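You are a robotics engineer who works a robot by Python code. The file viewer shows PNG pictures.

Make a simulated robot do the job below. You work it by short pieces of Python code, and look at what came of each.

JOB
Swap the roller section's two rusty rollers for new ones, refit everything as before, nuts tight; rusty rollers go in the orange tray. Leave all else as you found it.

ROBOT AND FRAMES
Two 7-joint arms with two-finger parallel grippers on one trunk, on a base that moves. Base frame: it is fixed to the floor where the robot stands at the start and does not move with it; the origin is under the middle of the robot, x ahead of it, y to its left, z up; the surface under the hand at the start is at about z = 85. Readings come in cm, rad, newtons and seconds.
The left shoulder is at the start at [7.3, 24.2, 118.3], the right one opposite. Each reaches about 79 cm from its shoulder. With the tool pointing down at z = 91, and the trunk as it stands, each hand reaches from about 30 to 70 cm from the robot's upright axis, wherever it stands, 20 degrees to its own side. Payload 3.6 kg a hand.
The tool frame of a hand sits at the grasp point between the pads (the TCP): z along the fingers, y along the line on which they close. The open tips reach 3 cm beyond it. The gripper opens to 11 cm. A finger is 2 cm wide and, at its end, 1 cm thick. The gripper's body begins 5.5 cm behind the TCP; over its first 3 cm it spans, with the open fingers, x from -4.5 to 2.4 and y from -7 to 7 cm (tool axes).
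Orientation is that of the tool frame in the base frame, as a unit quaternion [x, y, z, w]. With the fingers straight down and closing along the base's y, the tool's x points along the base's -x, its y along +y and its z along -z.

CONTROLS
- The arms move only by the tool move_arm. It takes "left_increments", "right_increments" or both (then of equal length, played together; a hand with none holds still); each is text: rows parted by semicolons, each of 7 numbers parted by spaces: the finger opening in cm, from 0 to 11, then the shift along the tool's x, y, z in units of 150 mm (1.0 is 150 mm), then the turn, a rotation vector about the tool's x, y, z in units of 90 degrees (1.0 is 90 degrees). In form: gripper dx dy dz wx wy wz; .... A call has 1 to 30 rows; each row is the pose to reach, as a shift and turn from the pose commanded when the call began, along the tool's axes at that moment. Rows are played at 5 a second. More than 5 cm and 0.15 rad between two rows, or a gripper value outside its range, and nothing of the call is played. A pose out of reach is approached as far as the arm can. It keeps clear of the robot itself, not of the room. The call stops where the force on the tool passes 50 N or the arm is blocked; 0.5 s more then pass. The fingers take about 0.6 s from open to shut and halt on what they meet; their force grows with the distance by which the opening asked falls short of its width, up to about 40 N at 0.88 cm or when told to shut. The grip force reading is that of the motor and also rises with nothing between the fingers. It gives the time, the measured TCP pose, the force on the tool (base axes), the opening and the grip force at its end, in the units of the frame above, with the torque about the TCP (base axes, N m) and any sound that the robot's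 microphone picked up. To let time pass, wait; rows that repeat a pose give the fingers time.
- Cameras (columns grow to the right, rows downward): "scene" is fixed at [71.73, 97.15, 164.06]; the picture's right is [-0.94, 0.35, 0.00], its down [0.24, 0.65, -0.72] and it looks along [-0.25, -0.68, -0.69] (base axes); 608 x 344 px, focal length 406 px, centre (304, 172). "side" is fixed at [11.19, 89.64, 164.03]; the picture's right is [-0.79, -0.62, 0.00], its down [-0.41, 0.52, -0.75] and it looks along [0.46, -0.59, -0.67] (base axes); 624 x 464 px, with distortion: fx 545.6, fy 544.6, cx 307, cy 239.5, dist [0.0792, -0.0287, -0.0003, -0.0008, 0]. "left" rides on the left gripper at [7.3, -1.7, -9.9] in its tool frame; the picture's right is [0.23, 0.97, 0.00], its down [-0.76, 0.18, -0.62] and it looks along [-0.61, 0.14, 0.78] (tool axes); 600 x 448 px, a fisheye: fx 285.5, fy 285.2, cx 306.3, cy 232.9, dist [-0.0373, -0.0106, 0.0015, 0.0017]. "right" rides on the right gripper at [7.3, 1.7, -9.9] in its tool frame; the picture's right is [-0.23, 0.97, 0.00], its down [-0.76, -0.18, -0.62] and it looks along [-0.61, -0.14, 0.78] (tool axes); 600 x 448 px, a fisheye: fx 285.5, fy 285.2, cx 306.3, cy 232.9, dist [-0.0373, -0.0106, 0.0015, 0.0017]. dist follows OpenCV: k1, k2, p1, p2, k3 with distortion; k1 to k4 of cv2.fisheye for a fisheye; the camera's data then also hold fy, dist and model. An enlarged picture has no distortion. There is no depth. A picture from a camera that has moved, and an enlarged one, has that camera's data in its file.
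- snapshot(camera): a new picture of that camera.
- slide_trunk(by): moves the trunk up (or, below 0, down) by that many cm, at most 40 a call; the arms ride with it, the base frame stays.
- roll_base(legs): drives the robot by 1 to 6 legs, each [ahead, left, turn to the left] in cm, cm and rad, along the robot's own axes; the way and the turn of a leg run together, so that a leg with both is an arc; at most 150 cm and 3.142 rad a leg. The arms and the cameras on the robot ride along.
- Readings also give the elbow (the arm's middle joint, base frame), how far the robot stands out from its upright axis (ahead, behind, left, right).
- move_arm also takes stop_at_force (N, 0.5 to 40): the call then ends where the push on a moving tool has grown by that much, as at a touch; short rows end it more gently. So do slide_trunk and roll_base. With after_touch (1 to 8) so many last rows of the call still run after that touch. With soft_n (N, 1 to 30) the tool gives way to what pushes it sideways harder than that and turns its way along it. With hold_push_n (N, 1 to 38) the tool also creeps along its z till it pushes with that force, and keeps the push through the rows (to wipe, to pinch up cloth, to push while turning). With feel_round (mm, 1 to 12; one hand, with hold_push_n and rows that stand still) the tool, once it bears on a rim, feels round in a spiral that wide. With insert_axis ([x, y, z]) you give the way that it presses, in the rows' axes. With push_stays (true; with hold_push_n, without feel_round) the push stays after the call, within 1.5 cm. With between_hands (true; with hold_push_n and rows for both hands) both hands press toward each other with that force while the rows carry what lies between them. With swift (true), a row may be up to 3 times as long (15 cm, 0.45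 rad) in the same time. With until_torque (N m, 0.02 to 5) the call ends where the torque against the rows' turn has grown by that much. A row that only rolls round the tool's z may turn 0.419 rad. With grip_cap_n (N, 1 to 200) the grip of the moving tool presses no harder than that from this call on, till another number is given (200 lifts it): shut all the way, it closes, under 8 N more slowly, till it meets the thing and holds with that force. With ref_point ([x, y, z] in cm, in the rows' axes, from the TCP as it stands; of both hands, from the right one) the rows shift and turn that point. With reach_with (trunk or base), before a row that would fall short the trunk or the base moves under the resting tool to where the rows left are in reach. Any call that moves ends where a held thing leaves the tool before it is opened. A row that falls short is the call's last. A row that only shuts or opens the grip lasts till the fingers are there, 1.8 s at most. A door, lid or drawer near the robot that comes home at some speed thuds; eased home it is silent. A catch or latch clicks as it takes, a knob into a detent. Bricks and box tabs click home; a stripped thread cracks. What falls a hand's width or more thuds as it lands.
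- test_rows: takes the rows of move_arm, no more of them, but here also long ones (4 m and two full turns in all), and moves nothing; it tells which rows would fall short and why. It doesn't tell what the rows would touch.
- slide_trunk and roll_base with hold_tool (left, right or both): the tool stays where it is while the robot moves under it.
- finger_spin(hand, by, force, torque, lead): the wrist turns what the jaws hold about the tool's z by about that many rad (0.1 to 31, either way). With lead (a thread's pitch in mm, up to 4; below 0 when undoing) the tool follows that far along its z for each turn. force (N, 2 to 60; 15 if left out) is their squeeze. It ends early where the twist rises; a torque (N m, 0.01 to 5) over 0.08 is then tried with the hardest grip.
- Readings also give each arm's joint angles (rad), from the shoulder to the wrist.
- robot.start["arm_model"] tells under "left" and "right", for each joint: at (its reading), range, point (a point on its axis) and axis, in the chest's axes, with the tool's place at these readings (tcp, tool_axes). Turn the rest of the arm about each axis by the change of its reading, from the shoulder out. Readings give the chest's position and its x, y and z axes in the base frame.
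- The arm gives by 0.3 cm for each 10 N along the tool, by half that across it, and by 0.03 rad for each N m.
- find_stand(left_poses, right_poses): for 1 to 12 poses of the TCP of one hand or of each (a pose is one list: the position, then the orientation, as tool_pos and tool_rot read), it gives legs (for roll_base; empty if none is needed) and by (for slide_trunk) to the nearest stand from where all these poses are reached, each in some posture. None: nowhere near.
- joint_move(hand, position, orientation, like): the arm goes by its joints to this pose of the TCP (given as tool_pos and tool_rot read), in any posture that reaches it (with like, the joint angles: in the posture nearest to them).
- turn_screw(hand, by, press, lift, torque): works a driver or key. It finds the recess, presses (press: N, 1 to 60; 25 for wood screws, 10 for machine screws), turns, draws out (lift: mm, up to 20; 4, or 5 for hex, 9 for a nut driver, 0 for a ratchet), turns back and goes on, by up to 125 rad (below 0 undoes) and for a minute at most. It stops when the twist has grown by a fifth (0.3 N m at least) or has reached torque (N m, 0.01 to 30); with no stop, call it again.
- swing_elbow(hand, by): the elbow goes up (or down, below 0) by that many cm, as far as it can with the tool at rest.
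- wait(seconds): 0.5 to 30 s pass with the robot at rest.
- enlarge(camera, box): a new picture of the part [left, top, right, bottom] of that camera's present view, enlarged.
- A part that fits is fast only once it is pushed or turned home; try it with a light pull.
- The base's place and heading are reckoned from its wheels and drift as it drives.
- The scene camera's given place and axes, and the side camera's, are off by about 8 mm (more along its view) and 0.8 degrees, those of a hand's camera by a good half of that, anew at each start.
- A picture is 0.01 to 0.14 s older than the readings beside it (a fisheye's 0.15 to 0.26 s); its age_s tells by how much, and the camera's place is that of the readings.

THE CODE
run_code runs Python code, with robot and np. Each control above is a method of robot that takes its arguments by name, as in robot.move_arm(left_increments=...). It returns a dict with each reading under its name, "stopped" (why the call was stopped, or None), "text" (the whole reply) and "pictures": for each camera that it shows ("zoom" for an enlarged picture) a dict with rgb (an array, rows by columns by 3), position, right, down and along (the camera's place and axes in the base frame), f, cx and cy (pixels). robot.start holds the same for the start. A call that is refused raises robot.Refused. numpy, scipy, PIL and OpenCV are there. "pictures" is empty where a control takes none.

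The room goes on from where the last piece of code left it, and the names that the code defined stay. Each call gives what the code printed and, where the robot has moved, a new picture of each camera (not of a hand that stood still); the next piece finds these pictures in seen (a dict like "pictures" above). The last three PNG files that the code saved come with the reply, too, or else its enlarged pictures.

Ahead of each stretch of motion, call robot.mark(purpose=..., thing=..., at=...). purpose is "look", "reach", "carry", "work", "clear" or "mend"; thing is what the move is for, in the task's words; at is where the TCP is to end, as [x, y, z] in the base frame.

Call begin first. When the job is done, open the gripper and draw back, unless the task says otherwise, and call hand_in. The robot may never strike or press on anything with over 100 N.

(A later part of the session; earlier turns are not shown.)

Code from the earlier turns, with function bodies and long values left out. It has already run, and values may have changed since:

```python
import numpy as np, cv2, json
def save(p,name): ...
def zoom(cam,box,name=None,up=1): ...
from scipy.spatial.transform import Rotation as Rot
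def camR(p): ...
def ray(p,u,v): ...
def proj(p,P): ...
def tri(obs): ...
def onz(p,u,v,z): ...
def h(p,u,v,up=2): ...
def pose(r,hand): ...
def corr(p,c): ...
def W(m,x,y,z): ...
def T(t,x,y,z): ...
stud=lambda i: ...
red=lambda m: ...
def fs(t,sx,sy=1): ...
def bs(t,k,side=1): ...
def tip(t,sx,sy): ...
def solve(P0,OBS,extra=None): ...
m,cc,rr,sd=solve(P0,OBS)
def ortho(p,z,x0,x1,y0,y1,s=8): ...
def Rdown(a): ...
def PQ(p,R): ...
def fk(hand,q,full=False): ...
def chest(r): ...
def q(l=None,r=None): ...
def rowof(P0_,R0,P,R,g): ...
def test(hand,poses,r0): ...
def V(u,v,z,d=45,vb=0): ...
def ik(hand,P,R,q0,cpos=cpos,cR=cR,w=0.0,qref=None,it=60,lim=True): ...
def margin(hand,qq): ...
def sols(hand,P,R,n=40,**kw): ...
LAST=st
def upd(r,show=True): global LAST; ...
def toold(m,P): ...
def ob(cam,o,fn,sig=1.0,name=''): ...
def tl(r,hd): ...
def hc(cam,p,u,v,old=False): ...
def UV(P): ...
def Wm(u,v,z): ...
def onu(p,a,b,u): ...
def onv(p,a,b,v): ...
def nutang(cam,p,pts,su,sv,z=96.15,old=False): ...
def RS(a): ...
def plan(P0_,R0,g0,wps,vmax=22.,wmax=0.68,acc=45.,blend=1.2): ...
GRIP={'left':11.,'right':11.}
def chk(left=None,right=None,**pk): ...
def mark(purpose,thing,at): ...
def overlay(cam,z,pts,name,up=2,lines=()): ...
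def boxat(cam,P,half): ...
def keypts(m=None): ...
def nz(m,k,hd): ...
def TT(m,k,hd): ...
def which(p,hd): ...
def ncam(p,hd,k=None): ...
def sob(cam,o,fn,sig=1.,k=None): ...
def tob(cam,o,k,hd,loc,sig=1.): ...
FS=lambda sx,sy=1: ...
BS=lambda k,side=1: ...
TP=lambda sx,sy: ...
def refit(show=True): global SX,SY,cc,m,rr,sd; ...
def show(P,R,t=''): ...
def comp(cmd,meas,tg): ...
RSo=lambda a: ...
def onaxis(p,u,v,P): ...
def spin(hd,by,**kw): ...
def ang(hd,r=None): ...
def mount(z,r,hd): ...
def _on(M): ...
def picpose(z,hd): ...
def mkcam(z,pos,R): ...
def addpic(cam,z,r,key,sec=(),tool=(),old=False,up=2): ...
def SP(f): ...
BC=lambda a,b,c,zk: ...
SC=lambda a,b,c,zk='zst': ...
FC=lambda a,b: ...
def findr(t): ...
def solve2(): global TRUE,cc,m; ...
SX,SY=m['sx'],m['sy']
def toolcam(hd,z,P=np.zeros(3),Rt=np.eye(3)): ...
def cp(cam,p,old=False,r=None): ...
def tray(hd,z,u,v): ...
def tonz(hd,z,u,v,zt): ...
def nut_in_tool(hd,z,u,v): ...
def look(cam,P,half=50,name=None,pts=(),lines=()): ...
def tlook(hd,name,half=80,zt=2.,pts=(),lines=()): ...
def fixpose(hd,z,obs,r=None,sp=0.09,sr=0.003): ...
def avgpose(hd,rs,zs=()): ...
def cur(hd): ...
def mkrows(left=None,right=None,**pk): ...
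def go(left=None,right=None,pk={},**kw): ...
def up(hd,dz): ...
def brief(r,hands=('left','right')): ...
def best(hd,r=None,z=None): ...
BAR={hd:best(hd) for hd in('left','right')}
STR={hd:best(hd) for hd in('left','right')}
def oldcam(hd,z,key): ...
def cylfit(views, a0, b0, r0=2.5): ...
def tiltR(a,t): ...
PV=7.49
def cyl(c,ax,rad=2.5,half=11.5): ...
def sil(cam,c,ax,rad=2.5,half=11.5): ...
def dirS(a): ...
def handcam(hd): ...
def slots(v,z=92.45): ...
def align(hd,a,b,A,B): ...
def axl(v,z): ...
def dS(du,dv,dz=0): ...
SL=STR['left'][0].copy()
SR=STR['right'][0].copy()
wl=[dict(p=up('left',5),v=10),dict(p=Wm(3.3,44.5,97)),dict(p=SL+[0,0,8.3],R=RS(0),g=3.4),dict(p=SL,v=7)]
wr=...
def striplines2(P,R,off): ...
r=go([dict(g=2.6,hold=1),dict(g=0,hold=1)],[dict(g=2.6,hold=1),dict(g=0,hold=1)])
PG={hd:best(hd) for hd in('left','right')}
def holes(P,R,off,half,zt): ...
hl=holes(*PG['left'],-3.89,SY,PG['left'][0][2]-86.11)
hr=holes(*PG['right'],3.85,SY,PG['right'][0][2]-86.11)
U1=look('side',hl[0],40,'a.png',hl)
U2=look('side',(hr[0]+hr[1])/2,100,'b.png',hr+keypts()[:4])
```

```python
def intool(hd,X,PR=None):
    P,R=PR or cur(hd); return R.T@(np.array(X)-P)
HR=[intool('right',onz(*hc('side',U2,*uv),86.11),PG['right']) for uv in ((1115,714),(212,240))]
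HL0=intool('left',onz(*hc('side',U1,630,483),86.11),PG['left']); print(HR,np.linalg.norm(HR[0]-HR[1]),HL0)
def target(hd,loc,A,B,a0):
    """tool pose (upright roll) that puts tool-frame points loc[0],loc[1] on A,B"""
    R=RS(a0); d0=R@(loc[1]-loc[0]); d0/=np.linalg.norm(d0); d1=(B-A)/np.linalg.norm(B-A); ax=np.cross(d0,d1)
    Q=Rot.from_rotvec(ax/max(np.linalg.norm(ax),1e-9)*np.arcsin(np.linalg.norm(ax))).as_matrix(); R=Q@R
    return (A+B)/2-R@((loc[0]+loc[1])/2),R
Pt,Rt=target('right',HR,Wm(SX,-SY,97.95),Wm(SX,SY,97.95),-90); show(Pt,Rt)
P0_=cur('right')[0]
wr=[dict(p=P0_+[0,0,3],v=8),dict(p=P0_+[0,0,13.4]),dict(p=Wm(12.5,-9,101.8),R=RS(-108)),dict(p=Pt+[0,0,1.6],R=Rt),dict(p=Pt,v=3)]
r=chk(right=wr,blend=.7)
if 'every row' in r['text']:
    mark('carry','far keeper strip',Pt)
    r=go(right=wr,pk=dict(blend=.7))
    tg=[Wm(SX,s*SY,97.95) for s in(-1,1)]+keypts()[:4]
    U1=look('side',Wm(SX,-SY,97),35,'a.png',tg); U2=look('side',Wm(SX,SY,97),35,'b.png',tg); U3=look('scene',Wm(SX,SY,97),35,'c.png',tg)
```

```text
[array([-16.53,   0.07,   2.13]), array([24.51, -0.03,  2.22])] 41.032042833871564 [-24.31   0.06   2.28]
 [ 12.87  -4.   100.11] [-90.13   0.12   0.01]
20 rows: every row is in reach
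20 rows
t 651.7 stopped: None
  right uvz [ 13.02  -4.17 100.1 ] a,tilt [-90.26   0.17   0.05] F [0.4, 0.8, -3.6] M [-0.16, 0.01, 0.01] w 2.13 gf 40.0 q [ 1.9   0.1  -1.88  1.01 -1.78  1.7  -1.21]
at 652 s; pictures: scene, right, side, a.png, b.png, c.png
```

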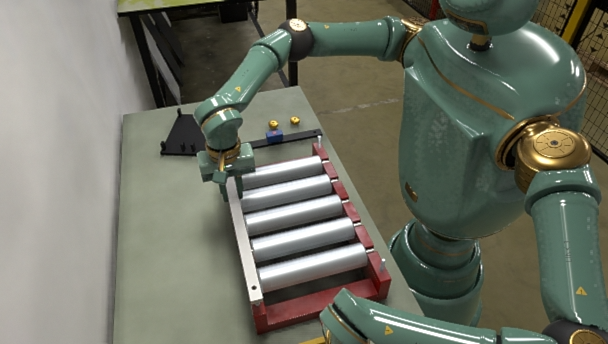

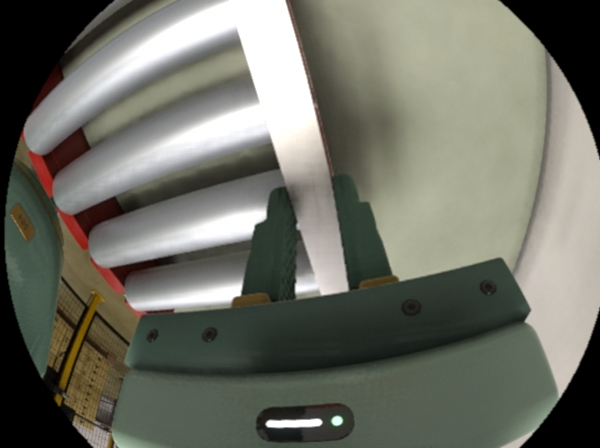

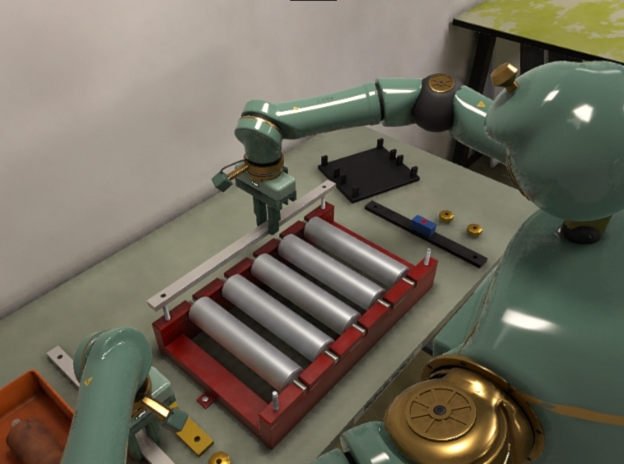

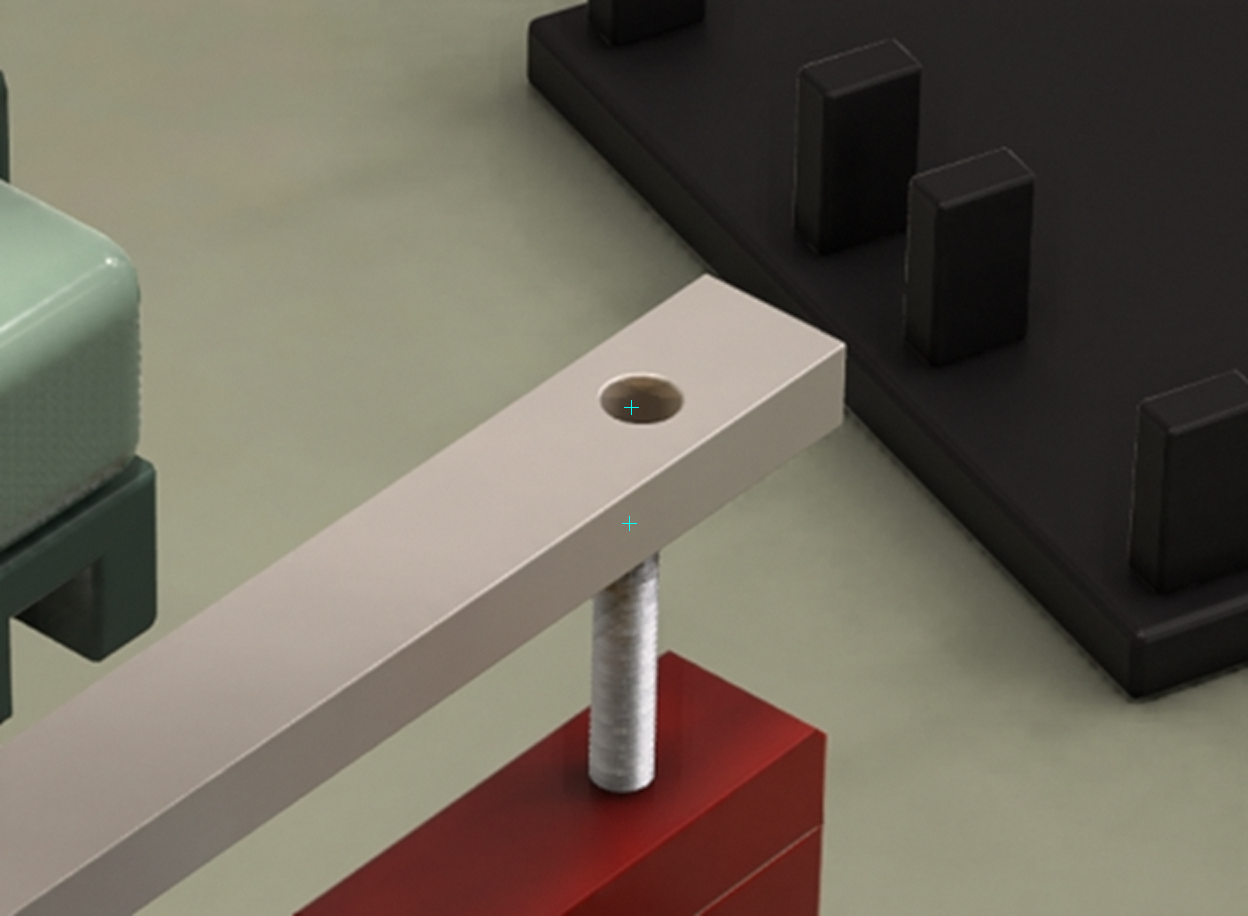

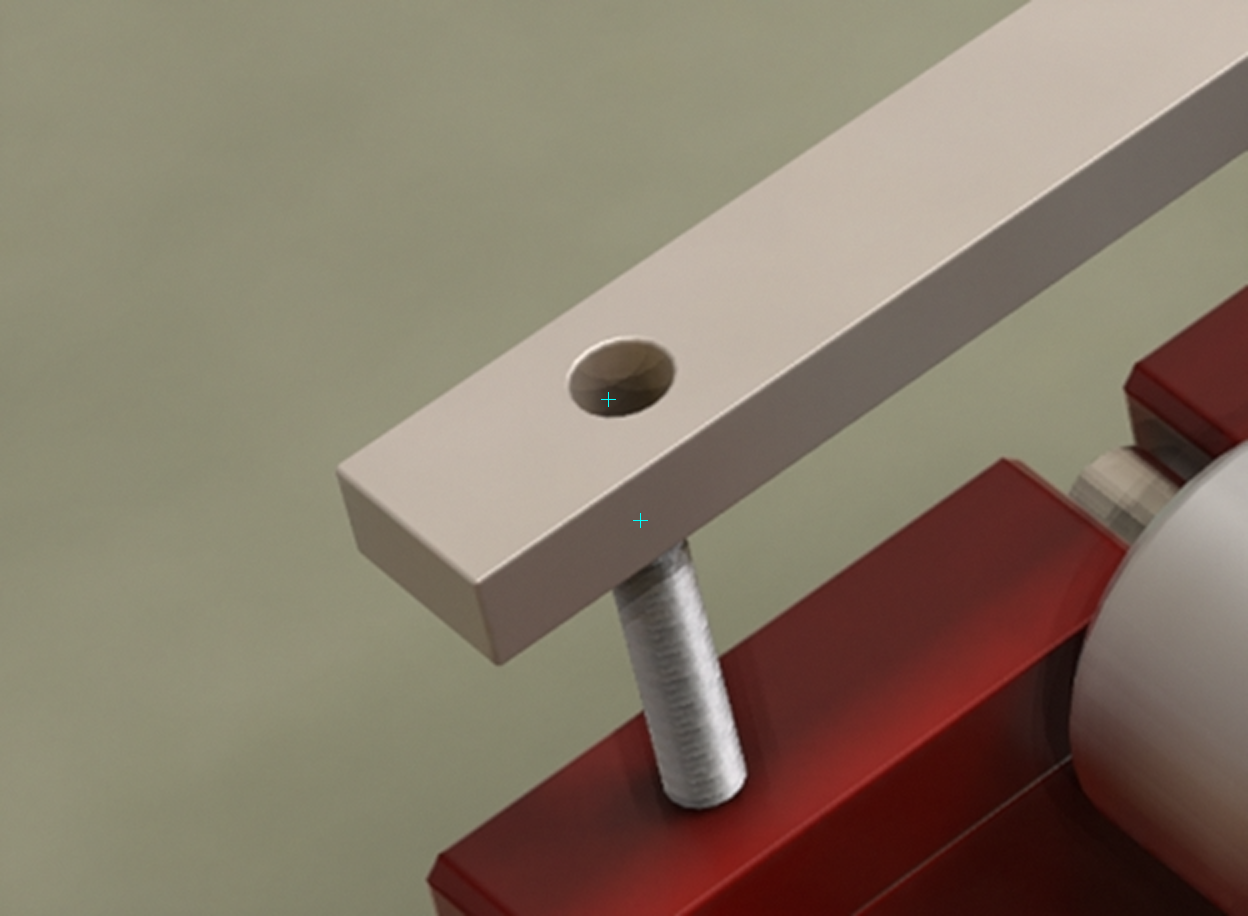

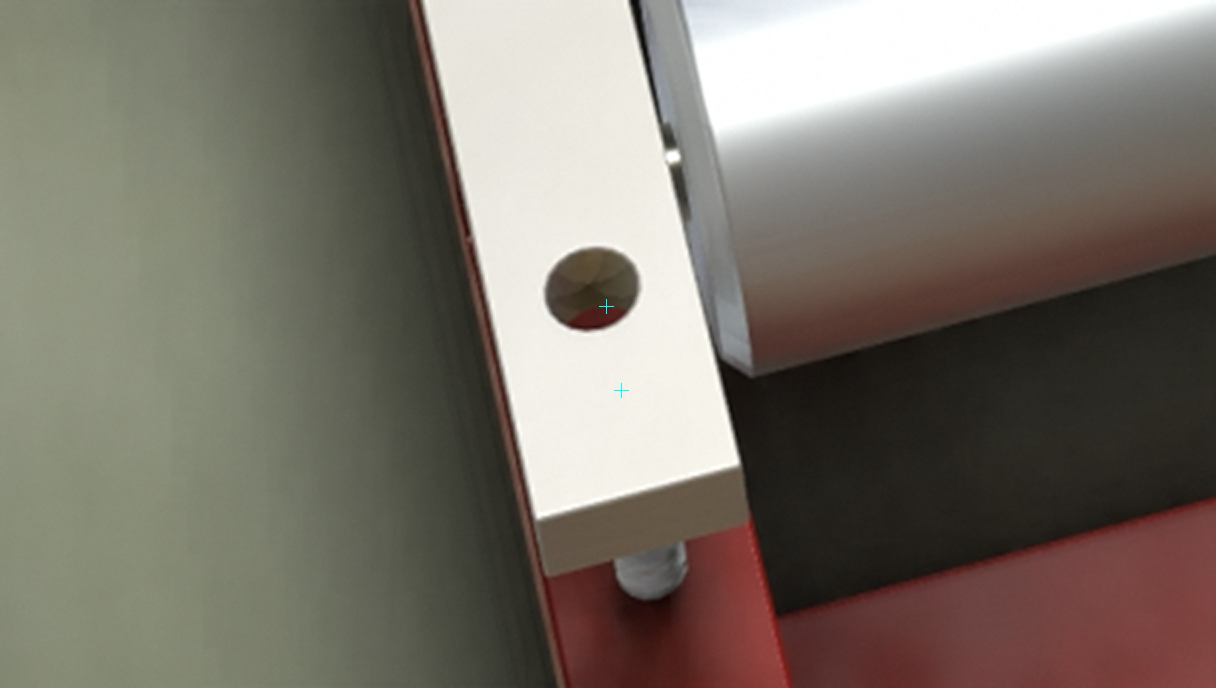

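```python
def raysphere(ry,c,rad,near):
    o,d=ry; b_=d@(o-c); disc=b_*b_-((o-c)@(o-c)-rad*rad); ts=[-b_+s*np.sqrt(disc) for s in(-1,1)]; return min((o+t*d for t in ts),key=lambda X:np.linalg.norm(X-near))
b=tri([hc('side',U2,621,377),hc('scene',U3,592,288)]); a=raysphere(ray(*hc('side',U1,641,398)),b[0],2*SY,Wm(SX,-SY,98))
print(UV(a),UV(b[0]),b[1]); print('from pose',[UV(T(cur('right'),*x)) for x in HR]); print(UV(onz(*hc('side',U1,641,398),97.98)))
```

```text
[ 12.95 -20.74  97.92] [13.   20.27 97.98] [0.0, 0.0]
from pose [array([ 13.01, -20.69,  97.92]), array([13.1 , 20.34, 97.96])]
[ 12.9  -20.68  97.98]
at 652 s; pictures: none, as the robot has not moved
```

```python
r=go(right=[dict(p=cur('right')[0]+dS(-.05,.2,-.3),v=1.0)])
tg=[Wm(SX,s*SY,97.65) for s in(-1,1)]
U1=look('side',Wm(SX,-SY,97),35,'a.png',tg); U2=look('side',Wm(SX,SY,97),35,'b.png',tg); U3=look('scene',Wm(SX,SY,97),35,'c.png',tg)
```

```text
2 rows
t 652.4 stopped: None
  right uvz [12.95 -3.98 99.75] a,tilt [-90.17   0.15   0.13] F [0.0, -0.4, -2.9] M [-0.11, 0.01, 0.04] w 2.13 gf 39.7 q [ 1.89  0.1  -1.88  1.02 -1.78  1.7  -1.2 ]
at 652 s; pictures: scene, side, a.png, b.png, c.png
```

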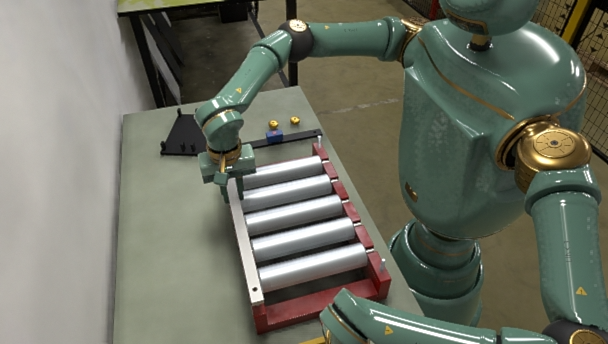

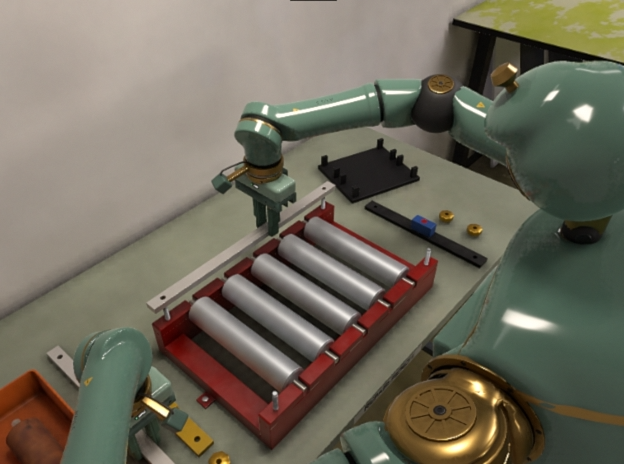

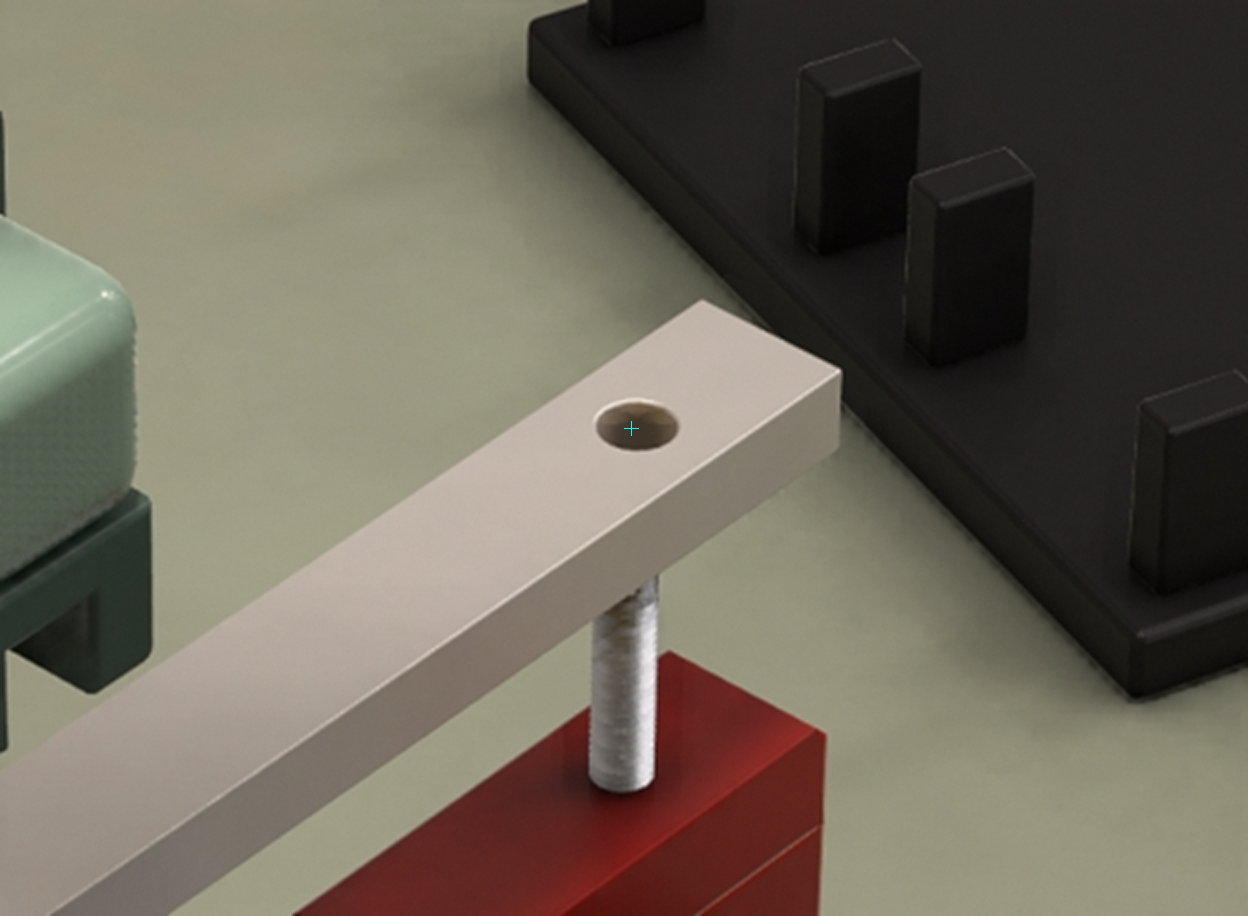

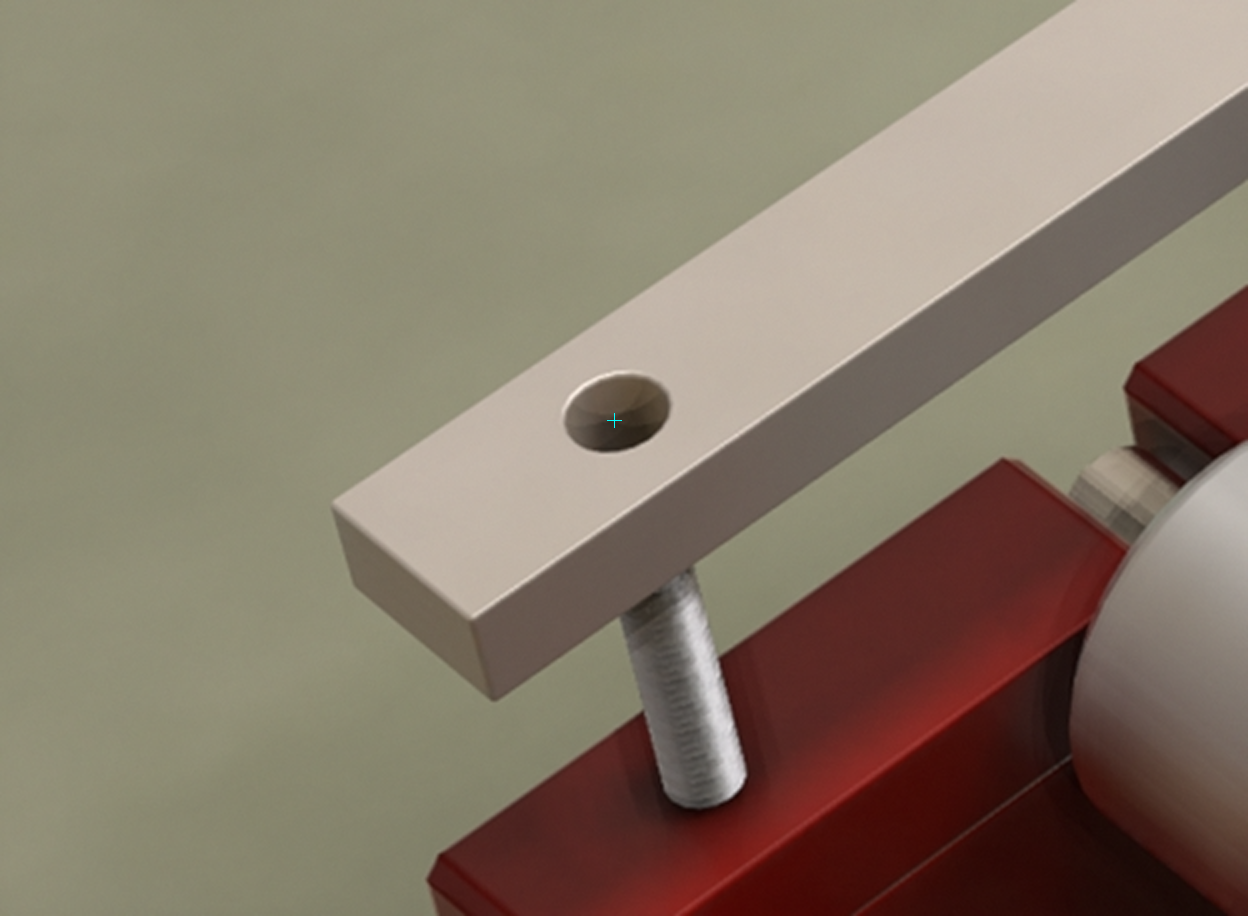

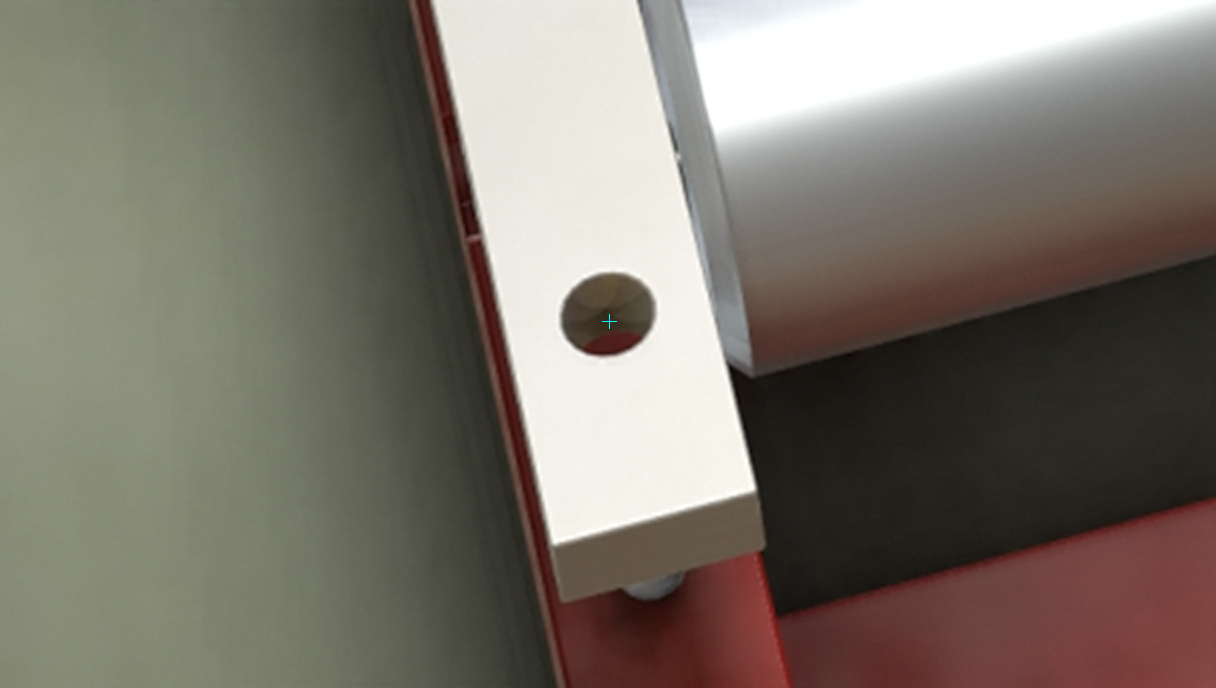

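```python
mark('carry','far keeper strip',Wm(SX,-4,95.8))
r=go(right=[dict(p=cur('right')[0]+dS(0,.04,-1.1),v=2.0)],stop_at_force=6)
M_=np.array(r['right_moment']); F_=np.array(r['right_contact_force'])
if not r['stopped'] and abs(M_[0]+.13)<.2 and F_[2]<-1:
    r=go(right=[dict(p=cur('right')[0]+dS(0.03,0,-3.1),v=2.4)],stop_at_force=8)
tg=[Wm(SX,s*SY,m['zst']) for s in(-1,1)]+keypts()
U1=look('side',Wm(SX,-SY,95),35,'a.png',tg); U2=look('side',Wm(SX,SY,95),35,'b.png',tg)
```

```text
3 rows
t 653.4 stopped: None
  right uvz [13.02 -3.95 98.73] a,tilt [-90.2    0.16   0.03] F [0.0, 0.3, -3.6] M [-0.11, 0.01, -0.01] w 2.13 gf 40.2 q [ 1.87  0.09 -1.88  1.01 -1.79  1.68 -1.2 ]
7 rows
t 655.2 stopped: None
  right uvz [13.03 -3.79 95.71] a,tilt [-90.14   0.15   0.04] F [-1.2, -0.9, -0.8] M [-0.3, 0.03, 0.02] w 2.13 gf 39.9 q [ 1.82  0.08 -1.89  0.99 -1.8   1.62 -1.18]
at 655 s; pictures: scene, right, side, a.png, b.png
```

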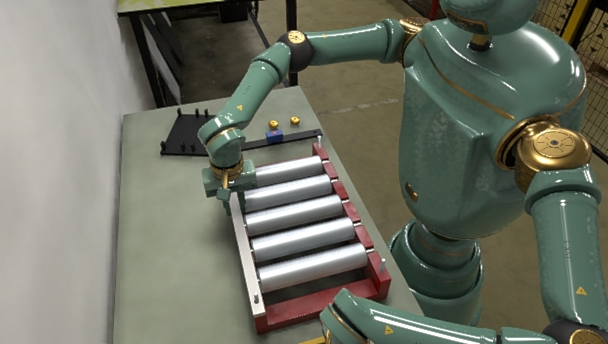

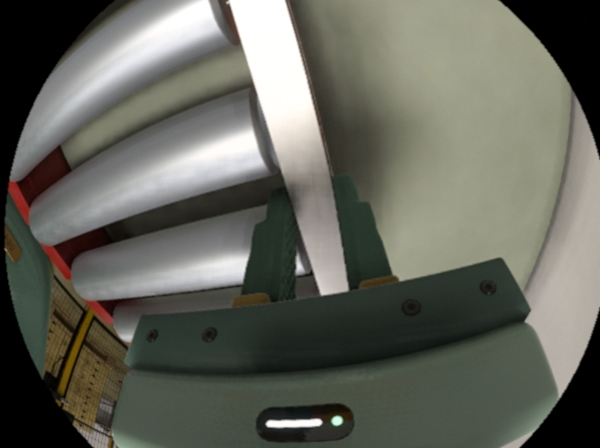

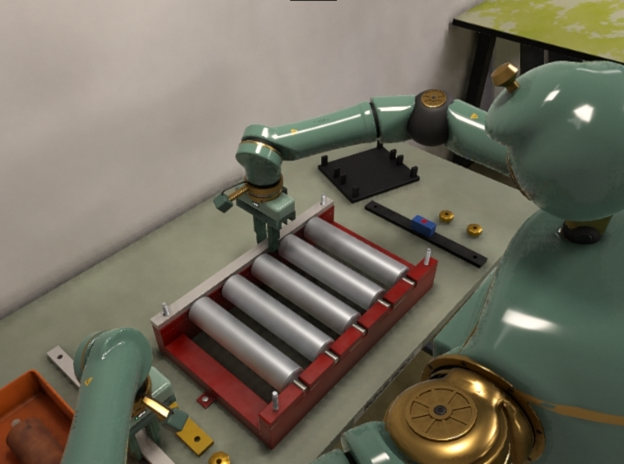

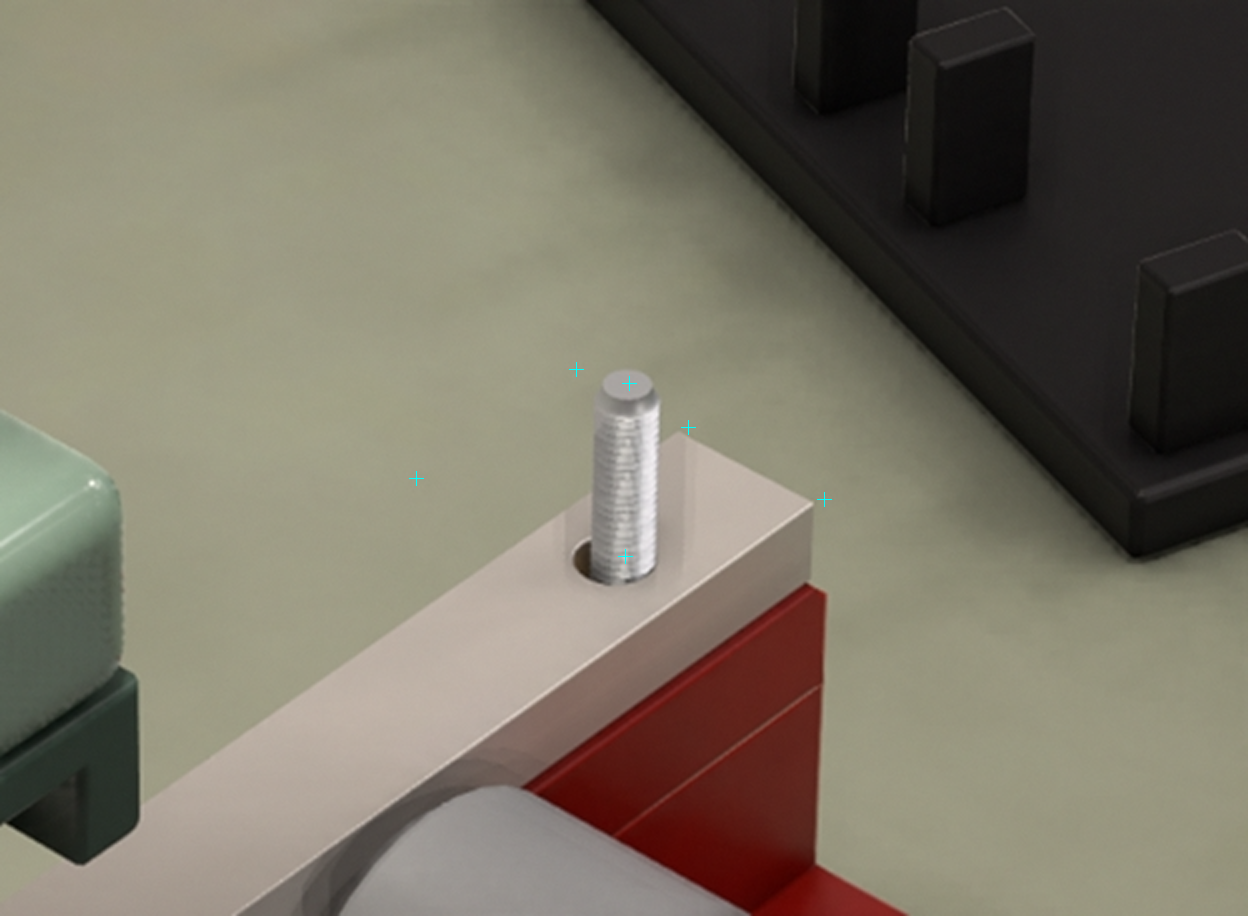

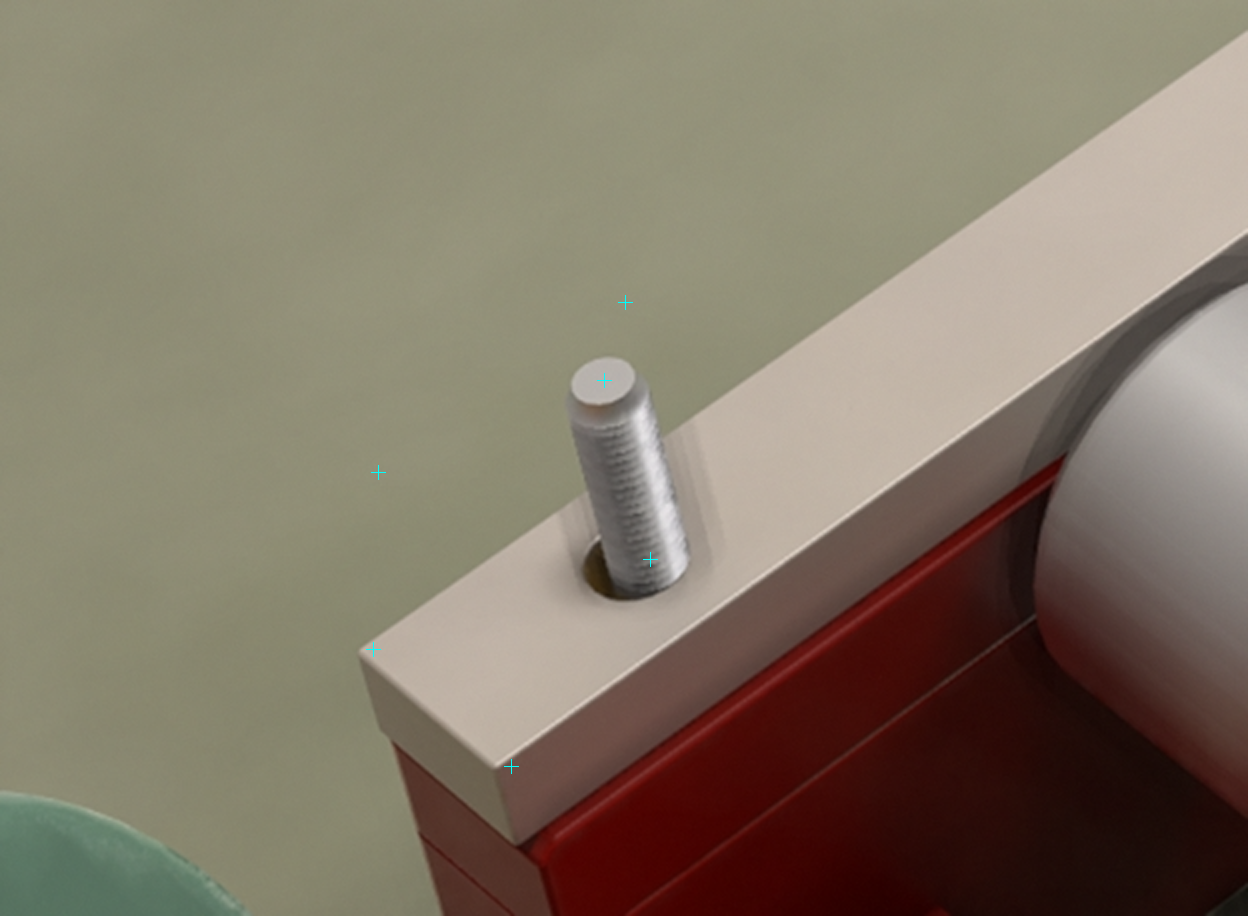

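```python
mark('clear','far keeper strip',up('right',0))
r=go(right=[dict(g=3.3,hold=1)])
HL=[np.array([-24.36,0.03,2.24]),np.array([16.65,0.0,2.03])]
Pt,Rt=target('left',HL,Wm(-SX,-SY,97.95),Wm(-SX,SY,97.95),-90); show(Pt,Rt)
P0_=cur('left')[0]
wl=[dict(p=P0_+[0,0,3],v=8),dict(p=P0_+[0,0,13.4]),dict(p=Wm(-10.5,11,101.8),R=RS(-75)),dict(p=Pt+[0,0,1.6],R=Rt),dict(p=Pt,v=3)]
show(*BAR['right']); BR=BAR['right'][0].copy(); BR[2]=89.3
wr=[dict(p=up('right',4.5),v=10),dict(p=Wm(9,-22,101.5),R=RS(-125)),dict(p=BR+[0,0,8],R=RS(-180.3),g=4.4),dict(p=BR,v=7)]
pl,n=mkrows(wl,wr,blend=.7)
print([round(float(min(np.linalg.norm(T(a,s,0,2.6)-T(b,0,0,z)) for s in np.linspace(-26.9,19.1,24) for z in (3,0,-4,-8))),1) for a,b in zip(pl['left'],pl['right'])])
r=chk(wl,wr,blend=.7)
```

```text
1 rows
t 655.7 stopped: None
  right uvz [12.98 -3.76 95.69] a,tilt [-90.12   0.19  -0.02] F [-0.39, 0.01, -0.53] M [0.0, 0.0, 0.01] w 3.25 gf 0.1 q [ 1.81  0.08 -1.89  0.99 -1.8   1.62 -1.18]
 [-12.91   3.87 100.07] [-90.04  -0.29  -0.02]
 [ -3.33 -35.44  89.14] [179.71   0.12  -0.22]
[39.8, 39.9, 40.7, 43.5, 47.4, 47.4, 46.2, 43.1, 39.2, 35.3, 31.5, 28.1, 25.0, 22.3, 19.6, 16.5, 15.7, 15.8, 15.7, 15.7, 15.7]
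21 rows: every row is in reach
at 656 s; pictures: scene, right, side
```

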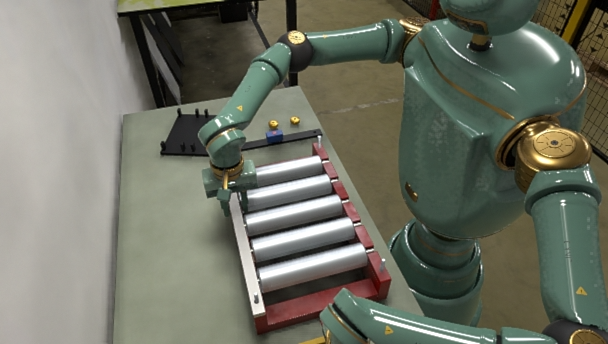

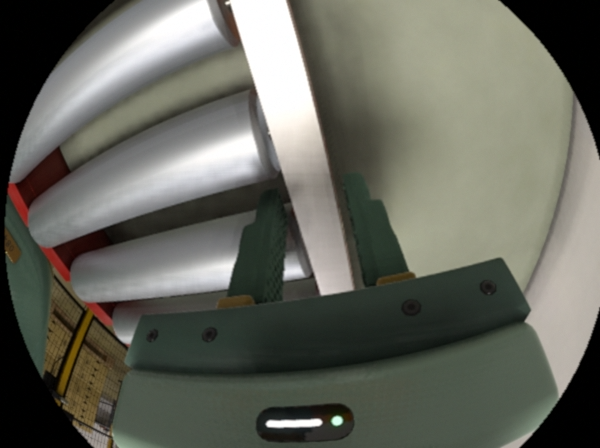

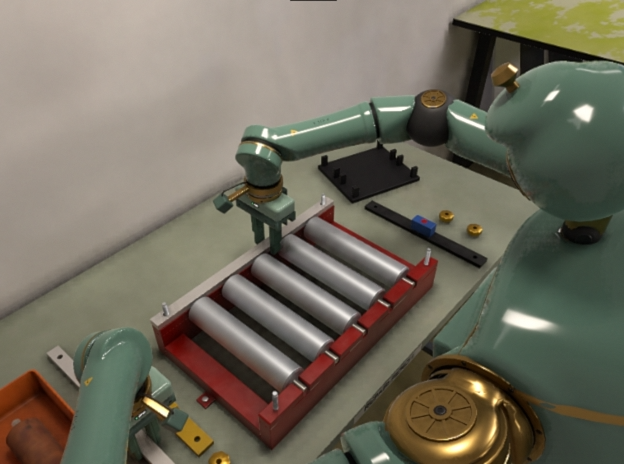

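```python
import inspect
for w in wl: print('L',{k:(np.round(v,2) if k=='p' else v) for k,v in w.items() if k!='R'})
for w in wr: print('R',{k:(np.round(v,2) if k=='p' else v) for k,v in w.items() if k!='R'})
print(Pt, UV(Pt), GRIP, HL)
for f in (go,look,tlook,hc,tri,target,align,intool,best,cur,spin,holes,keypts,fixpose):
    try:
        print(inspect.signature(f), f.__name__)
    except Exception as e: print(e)
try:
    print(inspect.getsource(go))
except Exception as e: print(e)
```

```text
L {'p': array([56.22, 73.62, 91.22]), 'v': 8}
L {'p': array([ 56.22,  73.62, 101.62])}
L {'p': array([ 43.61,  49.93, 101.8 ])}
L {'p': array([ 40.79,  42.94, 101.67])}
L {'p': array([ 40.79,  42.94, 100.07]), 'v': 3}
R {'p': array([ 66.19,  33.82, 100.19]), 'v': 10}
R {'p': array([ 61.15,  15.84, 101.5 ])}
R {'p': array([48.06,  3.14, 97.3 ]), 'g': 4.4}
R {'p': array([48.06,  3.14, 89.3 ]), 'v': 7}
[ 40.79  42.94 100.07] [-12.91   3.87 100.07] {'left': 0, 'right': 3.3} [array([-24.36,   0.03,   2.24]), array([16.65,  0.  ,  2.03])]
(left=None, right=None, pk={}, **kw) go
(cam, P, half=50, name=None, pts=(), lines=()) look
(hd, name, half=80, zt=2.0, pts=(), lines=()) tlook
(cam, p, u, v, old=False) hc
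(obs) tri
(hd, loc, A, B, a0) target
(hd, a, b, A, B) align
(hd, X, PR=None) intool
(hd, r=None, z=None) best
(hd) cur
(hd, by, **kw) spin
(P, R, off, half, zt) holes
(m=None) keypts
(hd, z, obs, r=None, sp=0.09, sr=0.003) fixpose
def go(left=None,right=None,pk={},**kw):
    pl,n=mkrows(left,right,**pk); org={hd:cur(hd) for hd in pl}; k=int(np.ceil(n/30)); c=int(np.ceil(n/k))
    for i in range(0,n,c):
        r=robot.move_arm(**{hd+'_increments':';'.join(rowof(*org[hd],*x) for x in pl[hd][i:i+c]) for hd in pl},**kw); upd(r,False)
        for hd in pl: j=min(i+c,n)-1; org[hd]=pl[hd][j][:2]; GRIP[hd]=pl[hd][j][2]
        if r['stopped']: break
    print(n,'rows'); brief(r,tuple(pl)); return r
at 656 s; pictures: none, as the robot has not moved
```

```python
mark('carry','near keeper strip',Pt)
r=go(wl,wr,pk=dict(blend=.7))
```

```text
21 rows
t 660.5 stopped: None
  left uvz [-12.9    3.65 100.1 ] a,tilt [-90.14  -0.36  -0.21] F [-0.7, -0.2, -2.6] M [0.13, 0.01, -0.04] w 2.15 gf 40.0 q [ 1.64  0.35 -1.45  2.18  2.26 -2.08  0.94]
  right uvz [ -3.35 -35.51  89.33] a,tilt [179.62   0.06  -0.01] F [-0.3, 0.5, 0.1] M [0.01, 0.02, -0.02] w 4.38 gf 0.0 q [ 1.79  1.21 -1.97  1.97 -2.12  1.49  0.36]
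at 661 s; pictures: scene, right, left, side
```

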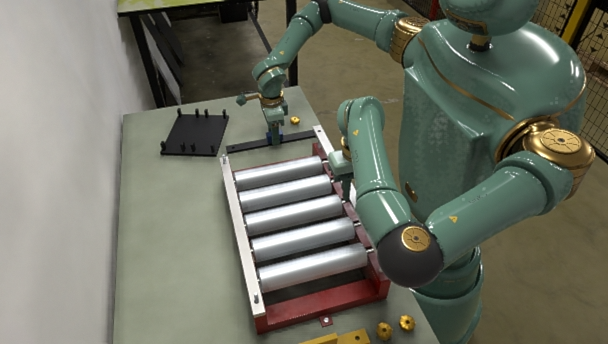

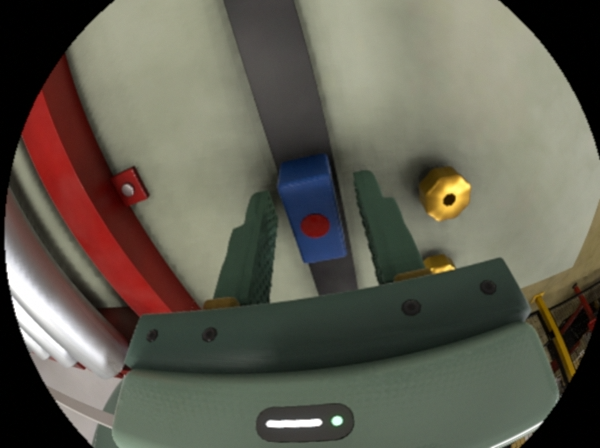

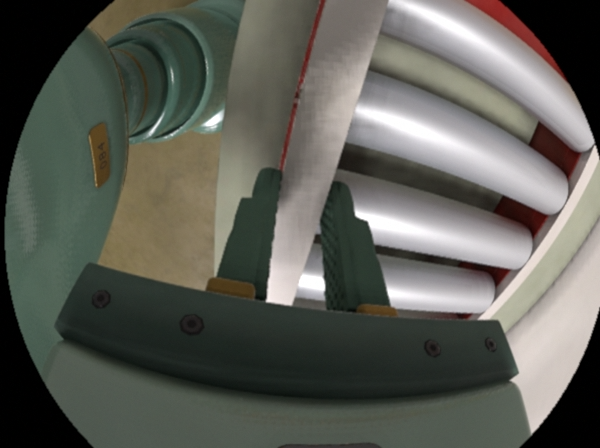

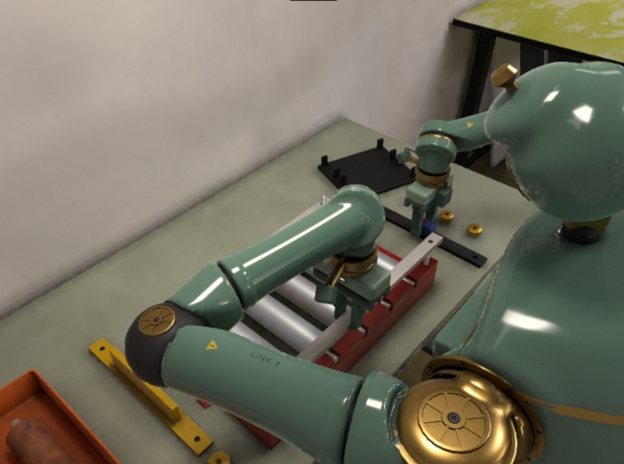

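```python
P,R=cur('left'); HH=[P+R@x for x in HL]; print([UV(x).round(2) for x in HH], ang('left'))
S1=stud(1)(m); S4=stud(4)(m)
za=look('scene',HH[0],22,'a.png',pts=[HH[0],S4]); zb=look('side',HH[0],22,'b.png',pts=[HH[0],S4])
edges=[np.array([P+R@np.array([x,c*m['stw'],2.24+(2.03-2.24)*(x+24.36)/41]) for x in np.linspace(-26,19,46)]) for c in (-1,1)]
zc=look('left',T((P,R),8,0,2),150,'c.png',pts=[HH[1],S1],lines=edges)
```

```text
[array([-12.94, -20.72,  98.02]), array([-12.87,  20.29,  97.97])] -90.14146394645908
at 661 s; pictures: a.png, b.png, c.png
```

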